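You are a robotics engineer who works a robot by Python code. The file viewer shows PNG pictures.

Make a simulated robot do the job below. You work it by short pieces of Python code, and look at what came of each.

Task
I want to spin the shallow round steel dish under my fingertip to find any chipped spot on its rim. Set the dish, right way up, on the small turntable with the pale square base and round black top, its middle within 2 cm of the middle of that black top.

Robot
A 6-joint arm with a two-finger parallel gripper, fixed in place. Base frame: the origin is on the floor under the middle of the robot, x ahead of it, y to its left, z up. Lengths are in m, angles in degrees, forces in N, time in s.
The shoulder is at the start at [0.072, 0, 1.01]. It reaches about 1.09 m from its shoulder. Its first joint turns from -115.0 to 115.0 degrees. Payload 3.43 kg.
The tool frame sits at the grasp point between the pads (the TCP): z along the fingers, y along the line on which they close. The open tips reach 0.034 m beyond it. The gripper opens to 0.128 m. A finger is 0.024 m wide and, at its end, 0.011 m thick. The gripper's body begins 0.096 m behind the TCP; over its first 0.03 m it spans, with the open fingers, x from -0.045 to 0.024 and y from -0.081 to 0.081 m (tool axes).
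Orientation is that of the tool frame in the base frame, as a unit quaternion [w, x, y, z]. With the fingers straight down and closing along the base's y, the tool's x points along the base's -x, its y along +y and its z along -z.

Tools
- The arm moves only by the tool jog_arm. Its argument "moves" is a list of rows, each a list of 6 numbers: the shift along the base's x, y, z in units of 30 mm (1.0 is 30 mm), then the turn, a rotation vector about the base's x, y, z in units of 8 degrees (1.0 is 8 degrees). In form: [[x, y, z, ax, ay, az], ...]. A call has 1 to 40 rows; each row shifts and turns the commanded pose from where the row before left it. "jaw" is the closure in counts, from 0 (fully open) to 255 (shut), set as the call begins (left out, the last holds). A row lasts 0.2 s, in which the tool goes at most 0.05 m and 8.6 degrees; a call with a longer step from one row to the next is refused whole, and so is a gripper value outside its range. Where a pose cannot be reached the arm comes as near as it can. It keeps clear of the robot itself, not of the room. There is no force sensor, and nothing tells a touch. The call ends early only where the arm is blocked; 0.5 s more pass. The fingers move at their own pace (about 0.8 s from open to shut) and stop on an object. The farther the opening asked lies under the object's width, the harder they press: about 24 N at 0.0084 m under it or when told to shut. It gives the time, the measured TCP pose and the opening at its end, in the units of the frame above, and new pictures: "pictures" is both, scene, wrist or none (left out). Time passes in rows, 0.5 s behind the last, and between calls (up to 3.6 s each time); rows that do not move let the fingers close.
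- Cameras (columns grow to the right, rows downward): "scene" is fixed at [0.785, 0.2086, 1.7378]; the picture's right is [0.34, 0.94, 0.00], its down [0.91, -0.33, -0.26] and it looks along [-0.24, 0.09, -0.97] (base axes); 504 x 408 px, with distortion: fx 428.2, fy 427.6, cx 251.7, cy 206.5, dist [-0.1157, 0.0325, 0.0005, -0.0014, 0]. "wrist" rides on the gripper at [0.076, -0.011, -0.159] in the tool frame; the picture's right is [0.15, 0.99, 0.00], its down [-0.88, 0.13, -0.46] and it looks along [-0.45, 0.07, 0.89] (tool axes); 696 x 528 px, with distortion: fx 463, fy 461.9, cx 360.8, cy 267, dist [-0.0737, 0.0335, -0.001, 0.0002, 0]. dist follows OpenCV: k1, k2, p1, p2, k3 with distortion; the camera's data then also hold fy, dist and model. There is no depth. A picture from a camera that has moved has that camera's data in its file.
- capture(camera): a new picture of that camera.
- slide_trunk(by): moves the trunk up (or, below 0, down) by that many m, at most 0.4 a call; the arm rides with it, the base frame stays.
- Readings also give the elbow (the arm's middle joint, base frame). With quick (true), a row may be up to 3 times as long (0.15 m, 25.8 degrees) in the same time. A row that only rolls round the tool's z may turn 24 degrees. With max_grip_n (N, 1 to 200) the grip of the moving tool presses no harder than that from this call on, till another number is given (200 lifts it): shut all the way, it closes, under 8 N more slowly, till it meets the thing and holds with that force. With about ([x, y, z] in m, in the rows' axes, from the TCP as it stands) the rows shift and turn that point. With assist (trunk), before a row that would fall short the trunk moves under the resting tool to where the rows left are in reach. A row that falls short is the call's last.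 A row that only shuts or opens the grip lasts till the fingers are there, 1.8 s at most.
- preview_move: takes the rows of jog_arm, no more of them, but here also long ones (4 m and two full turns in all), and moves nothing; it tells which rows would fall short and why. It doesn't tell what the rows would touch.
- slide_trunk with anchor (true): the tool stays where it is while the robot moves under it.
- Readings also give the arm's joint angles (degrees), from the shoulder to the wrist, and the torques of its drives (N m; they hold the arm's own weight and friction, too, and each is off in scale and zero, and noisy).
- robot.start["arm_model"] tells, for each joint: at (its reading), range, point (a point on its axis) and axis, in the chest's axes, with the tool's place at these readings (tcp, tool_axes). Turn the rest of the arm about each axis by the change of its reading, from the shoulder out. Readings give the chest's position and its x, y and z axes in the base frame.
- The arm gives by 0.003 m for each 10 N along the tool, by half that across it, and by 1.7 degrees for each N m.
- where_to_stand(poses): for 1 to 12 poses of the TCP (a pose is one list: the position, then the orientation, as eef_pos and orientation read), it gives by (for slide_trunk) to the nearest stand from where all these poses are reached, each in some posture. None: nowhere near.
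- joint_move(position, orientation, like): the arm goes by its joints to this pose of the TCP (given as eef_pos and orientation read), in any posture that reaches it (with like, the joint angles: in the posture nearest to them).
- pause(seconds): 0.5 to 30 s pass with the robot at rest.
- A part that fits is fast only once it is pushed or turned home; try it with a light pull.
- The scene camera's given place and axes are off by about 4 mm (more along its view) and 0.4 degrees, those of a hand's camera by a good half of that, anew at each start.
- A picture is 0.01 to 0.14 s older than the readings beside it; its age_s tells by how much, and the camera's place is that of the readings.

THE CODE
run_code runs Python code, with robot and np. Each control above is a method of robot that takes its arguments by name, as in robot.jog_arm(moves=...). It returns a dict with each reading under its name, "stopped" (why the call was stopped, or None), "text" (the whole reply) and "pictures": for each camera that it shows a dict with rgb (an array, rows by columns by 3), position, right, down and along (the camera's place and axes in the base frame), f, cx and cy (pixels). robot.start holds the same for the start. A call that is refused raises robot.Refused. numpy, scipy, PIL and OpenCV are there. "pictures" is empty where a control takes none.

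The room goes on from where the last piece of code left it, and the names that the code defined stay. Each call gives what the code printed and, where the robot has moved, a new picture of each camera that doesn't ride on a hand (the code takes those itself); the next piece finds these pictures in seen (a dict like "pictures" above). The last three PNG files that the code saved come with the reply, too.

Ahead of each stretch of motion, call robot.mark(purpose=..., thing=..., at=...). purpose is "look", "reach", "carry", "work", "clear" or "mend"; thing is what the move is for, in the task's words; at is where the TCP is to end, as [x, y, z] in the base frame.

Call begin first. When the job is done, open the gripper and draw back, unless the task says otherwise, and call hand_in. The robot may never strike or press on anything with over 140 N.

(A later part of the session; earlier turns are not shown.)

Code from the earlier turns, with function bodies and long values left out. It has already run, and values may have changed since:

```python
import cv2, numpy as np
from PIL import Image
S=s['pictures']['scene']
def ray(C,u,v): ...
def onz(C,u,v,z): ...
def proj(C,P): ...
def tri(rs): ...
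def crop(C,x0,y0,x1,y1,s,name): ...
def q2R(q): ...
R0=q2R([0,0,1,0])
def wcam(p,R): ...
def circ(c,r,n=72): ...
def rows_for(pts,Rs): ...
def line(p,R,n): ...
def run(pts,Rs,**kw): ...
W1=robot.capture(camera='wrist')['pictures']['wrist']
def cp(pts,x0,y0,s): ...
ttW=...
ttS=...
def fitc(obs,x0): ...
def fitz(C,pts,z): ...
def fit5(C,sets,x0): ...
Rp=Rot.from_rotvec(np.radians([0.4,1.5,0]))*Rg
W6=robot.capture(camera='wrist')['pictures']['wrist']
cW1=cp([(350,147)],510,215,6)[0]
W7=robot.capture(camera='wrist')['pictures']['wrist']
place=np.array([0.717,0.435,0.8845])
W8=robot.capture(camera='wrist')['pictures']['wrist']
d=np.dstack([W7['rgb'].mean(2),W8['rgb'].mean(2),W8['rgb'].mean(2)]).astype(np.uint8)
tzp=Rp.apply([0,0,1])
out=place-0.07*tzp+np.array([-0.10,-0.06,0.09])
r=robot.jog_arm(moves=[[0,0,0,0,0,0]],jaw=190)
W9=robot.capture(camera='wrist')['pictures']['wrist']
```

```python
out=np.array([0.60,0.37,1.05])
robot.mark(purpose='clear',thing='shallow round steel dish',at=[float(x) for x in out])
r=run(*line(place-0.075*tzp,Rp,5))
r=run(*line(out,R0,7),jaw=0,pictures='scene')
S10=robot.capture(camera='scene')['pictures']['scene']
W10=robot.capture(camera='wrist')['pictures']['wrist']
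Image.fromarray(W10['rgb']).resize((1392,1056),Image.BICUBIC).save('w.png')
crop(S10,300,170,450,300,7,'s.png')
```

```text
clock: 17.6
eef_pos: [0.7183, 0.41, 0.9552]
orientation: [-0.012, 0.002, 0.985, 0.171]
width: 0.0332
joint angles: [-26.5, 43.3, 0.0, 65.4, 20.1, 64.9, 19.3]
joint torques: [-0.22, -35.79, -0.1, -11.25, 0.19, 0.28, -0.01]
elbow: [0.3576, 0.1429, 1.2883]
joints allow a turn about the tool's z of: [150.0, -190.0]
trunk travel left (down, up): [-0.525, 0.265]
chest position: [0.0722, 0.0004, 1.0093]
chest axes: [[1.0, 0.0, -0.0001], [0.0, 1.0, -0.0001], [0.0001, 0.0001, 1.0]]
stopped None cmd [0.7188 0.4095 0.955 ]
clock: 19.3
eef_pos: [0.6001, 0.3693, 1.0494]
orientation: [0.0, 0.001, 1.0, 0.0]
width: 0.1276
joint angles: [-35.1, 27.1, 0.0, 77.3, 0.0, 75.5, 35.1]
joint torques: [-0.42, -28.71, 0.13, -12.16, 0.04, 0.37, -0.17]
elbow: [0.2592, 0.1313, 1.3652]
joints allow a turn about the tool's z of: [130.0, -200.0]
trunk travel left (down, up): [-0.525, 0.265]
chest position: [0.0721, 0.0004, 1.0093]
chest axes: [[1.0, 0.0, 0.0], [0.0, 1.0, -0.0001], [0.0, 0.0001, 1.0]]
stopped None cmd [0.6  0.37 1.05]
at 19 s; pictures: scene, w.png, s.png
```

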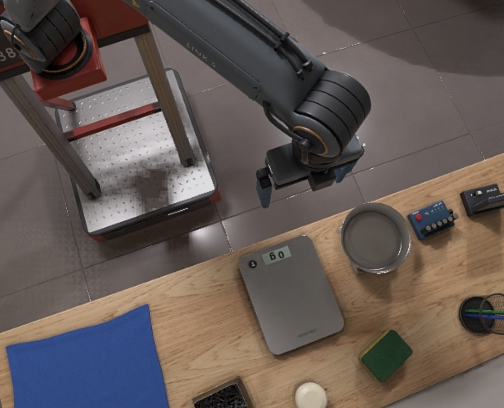

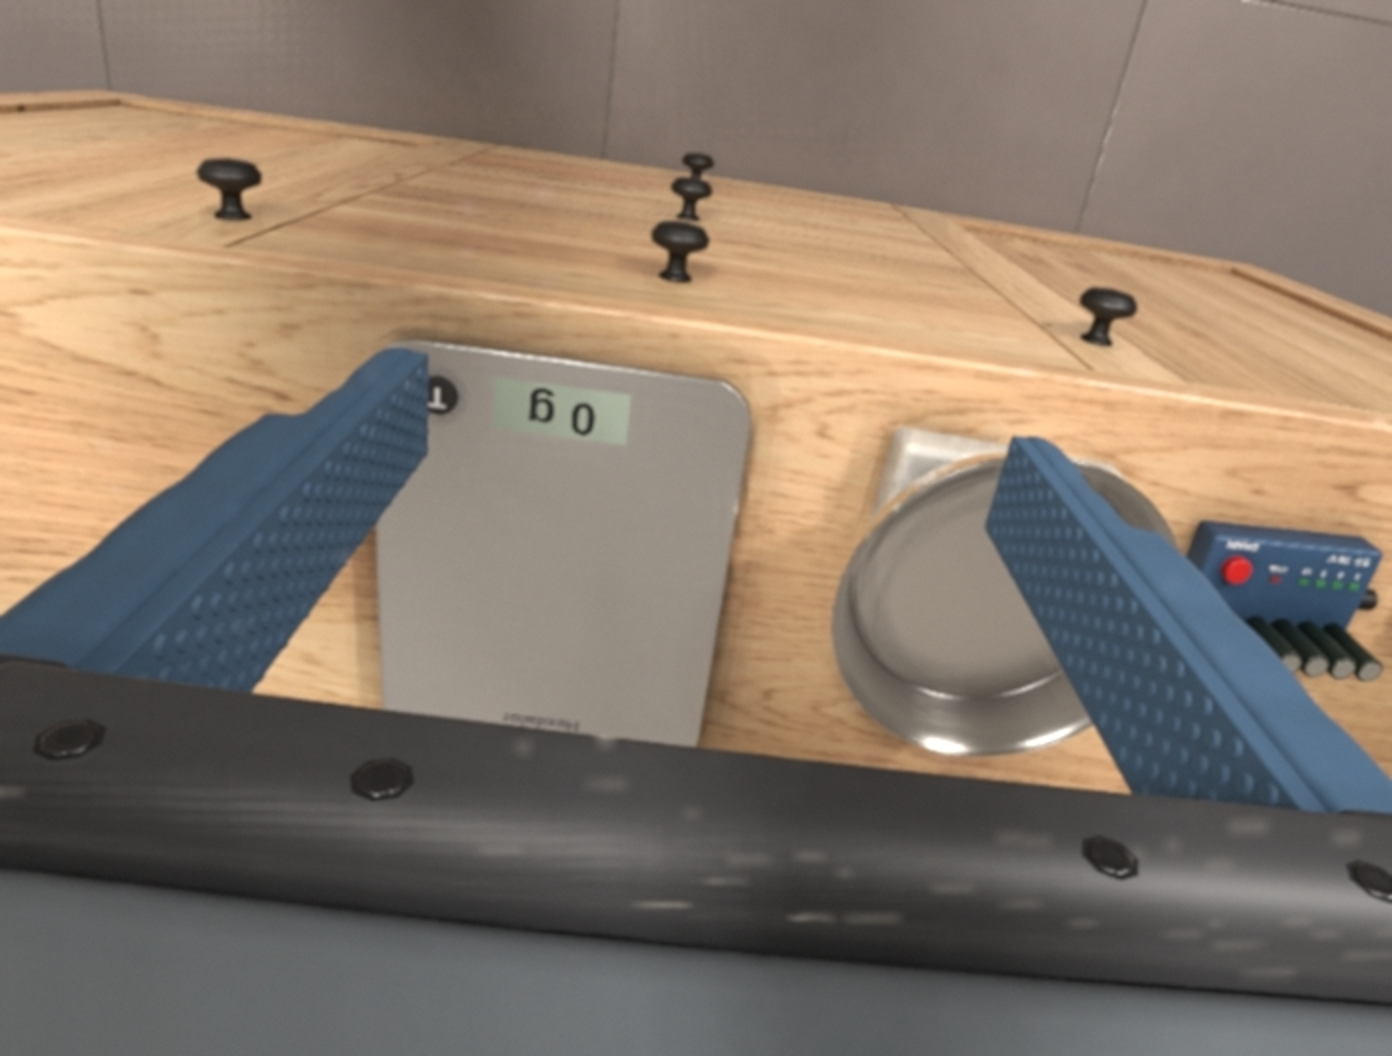

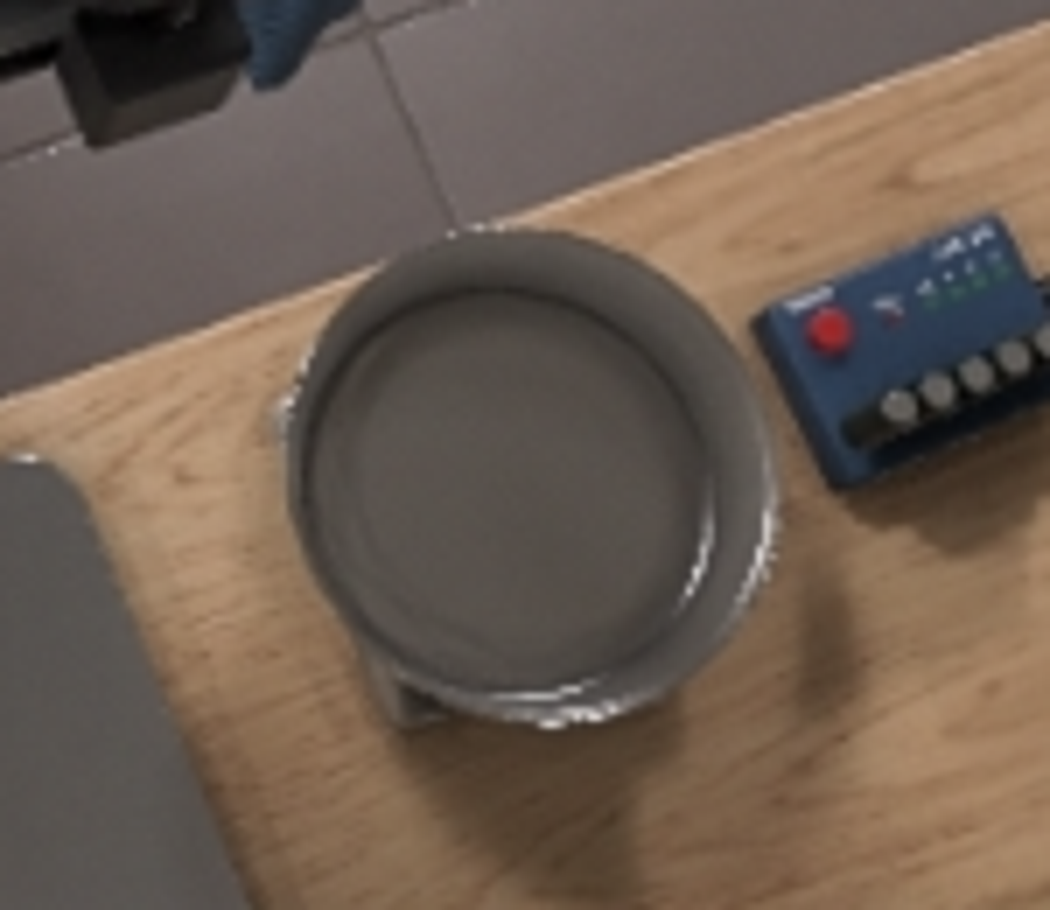

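```python
rimS10=cp([(500,227),(600,243),(690,300),(752,390),(778,500),(760,595),(710,665),(640,710),(560,726),(460,712),(370,660),(310,570),(285,470),(300,380),(355,290),(420,245)],300,170,7)
print('dish',fitz(S10,rimS10,0.877),'top',fitz(S,ttS,0.839))
rimW10=cp([(833,620),(845,570),(880,520),(930,480),(990,457),(1120,475),(1160,510),(845,675),(885,723),(945,750),(1010,752),(1080,730)],0,0,2)
print('wrist dish',fitz(W10,rimW10,0.877),'top',fitz(W1,ttW,0.839))
d=np.dstack([S['rgb'].mean(2),S10['rgb'].mean(2),S10['rgb'].mean(2)]).astype(np.uint8)
Image.fromarray(d).resize((1260,1020),Image.BICUBIC).save('d.png')
```

```text
dish [0.7157 0.5061 0.877  0.0747] top [0.7189 0.5084 0.839  0.047 ]
wrist dish [0.7119 0.5094 0.877  0.0748] top [0.7128 0.5123 0.839  0.0462]
at 19 s; pictures: d.png
```

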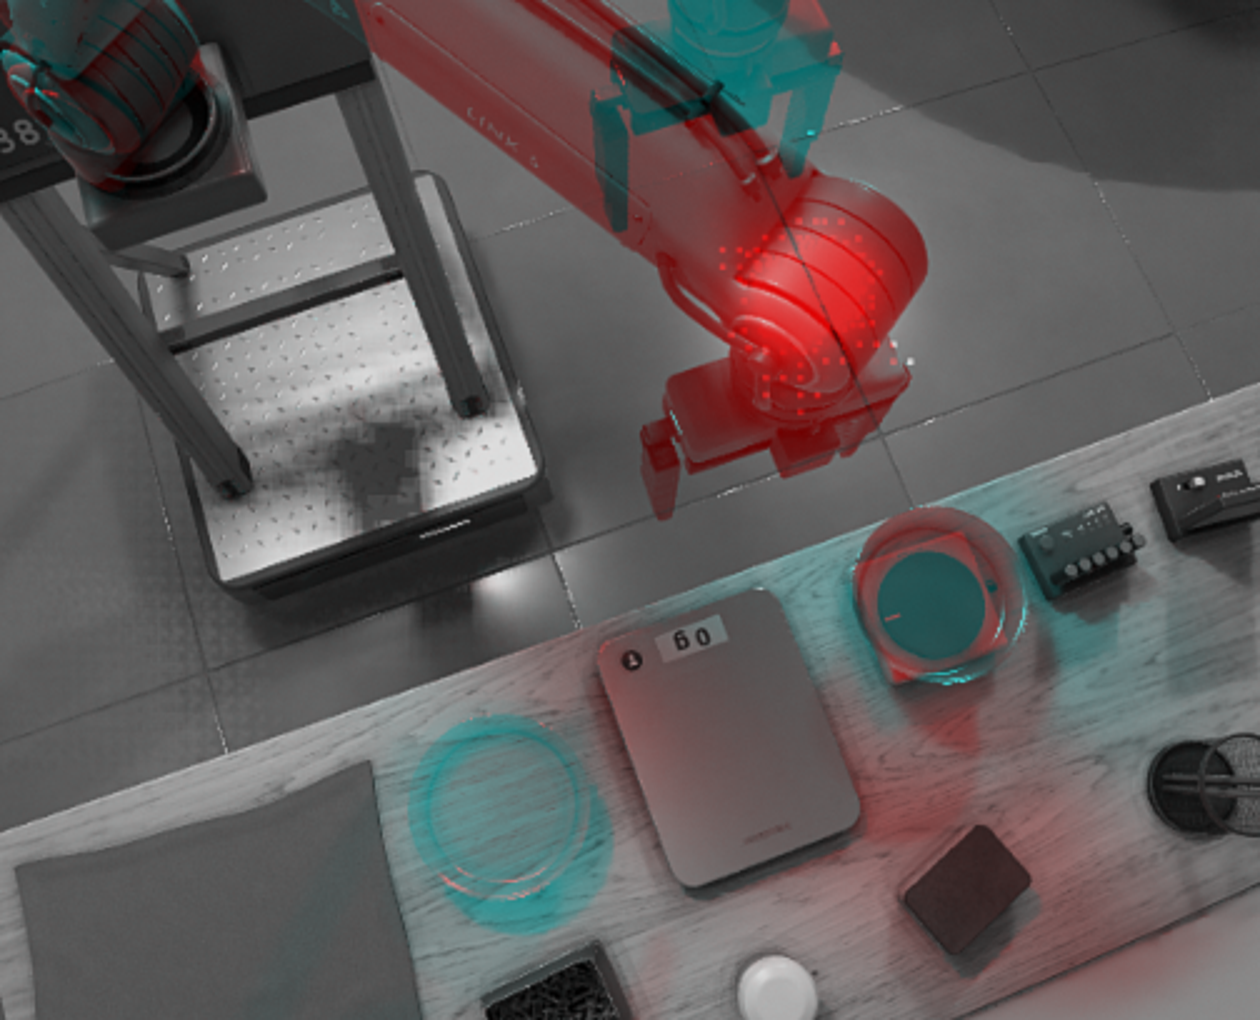

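Request:
hand_in()

```text
Handed in.
```

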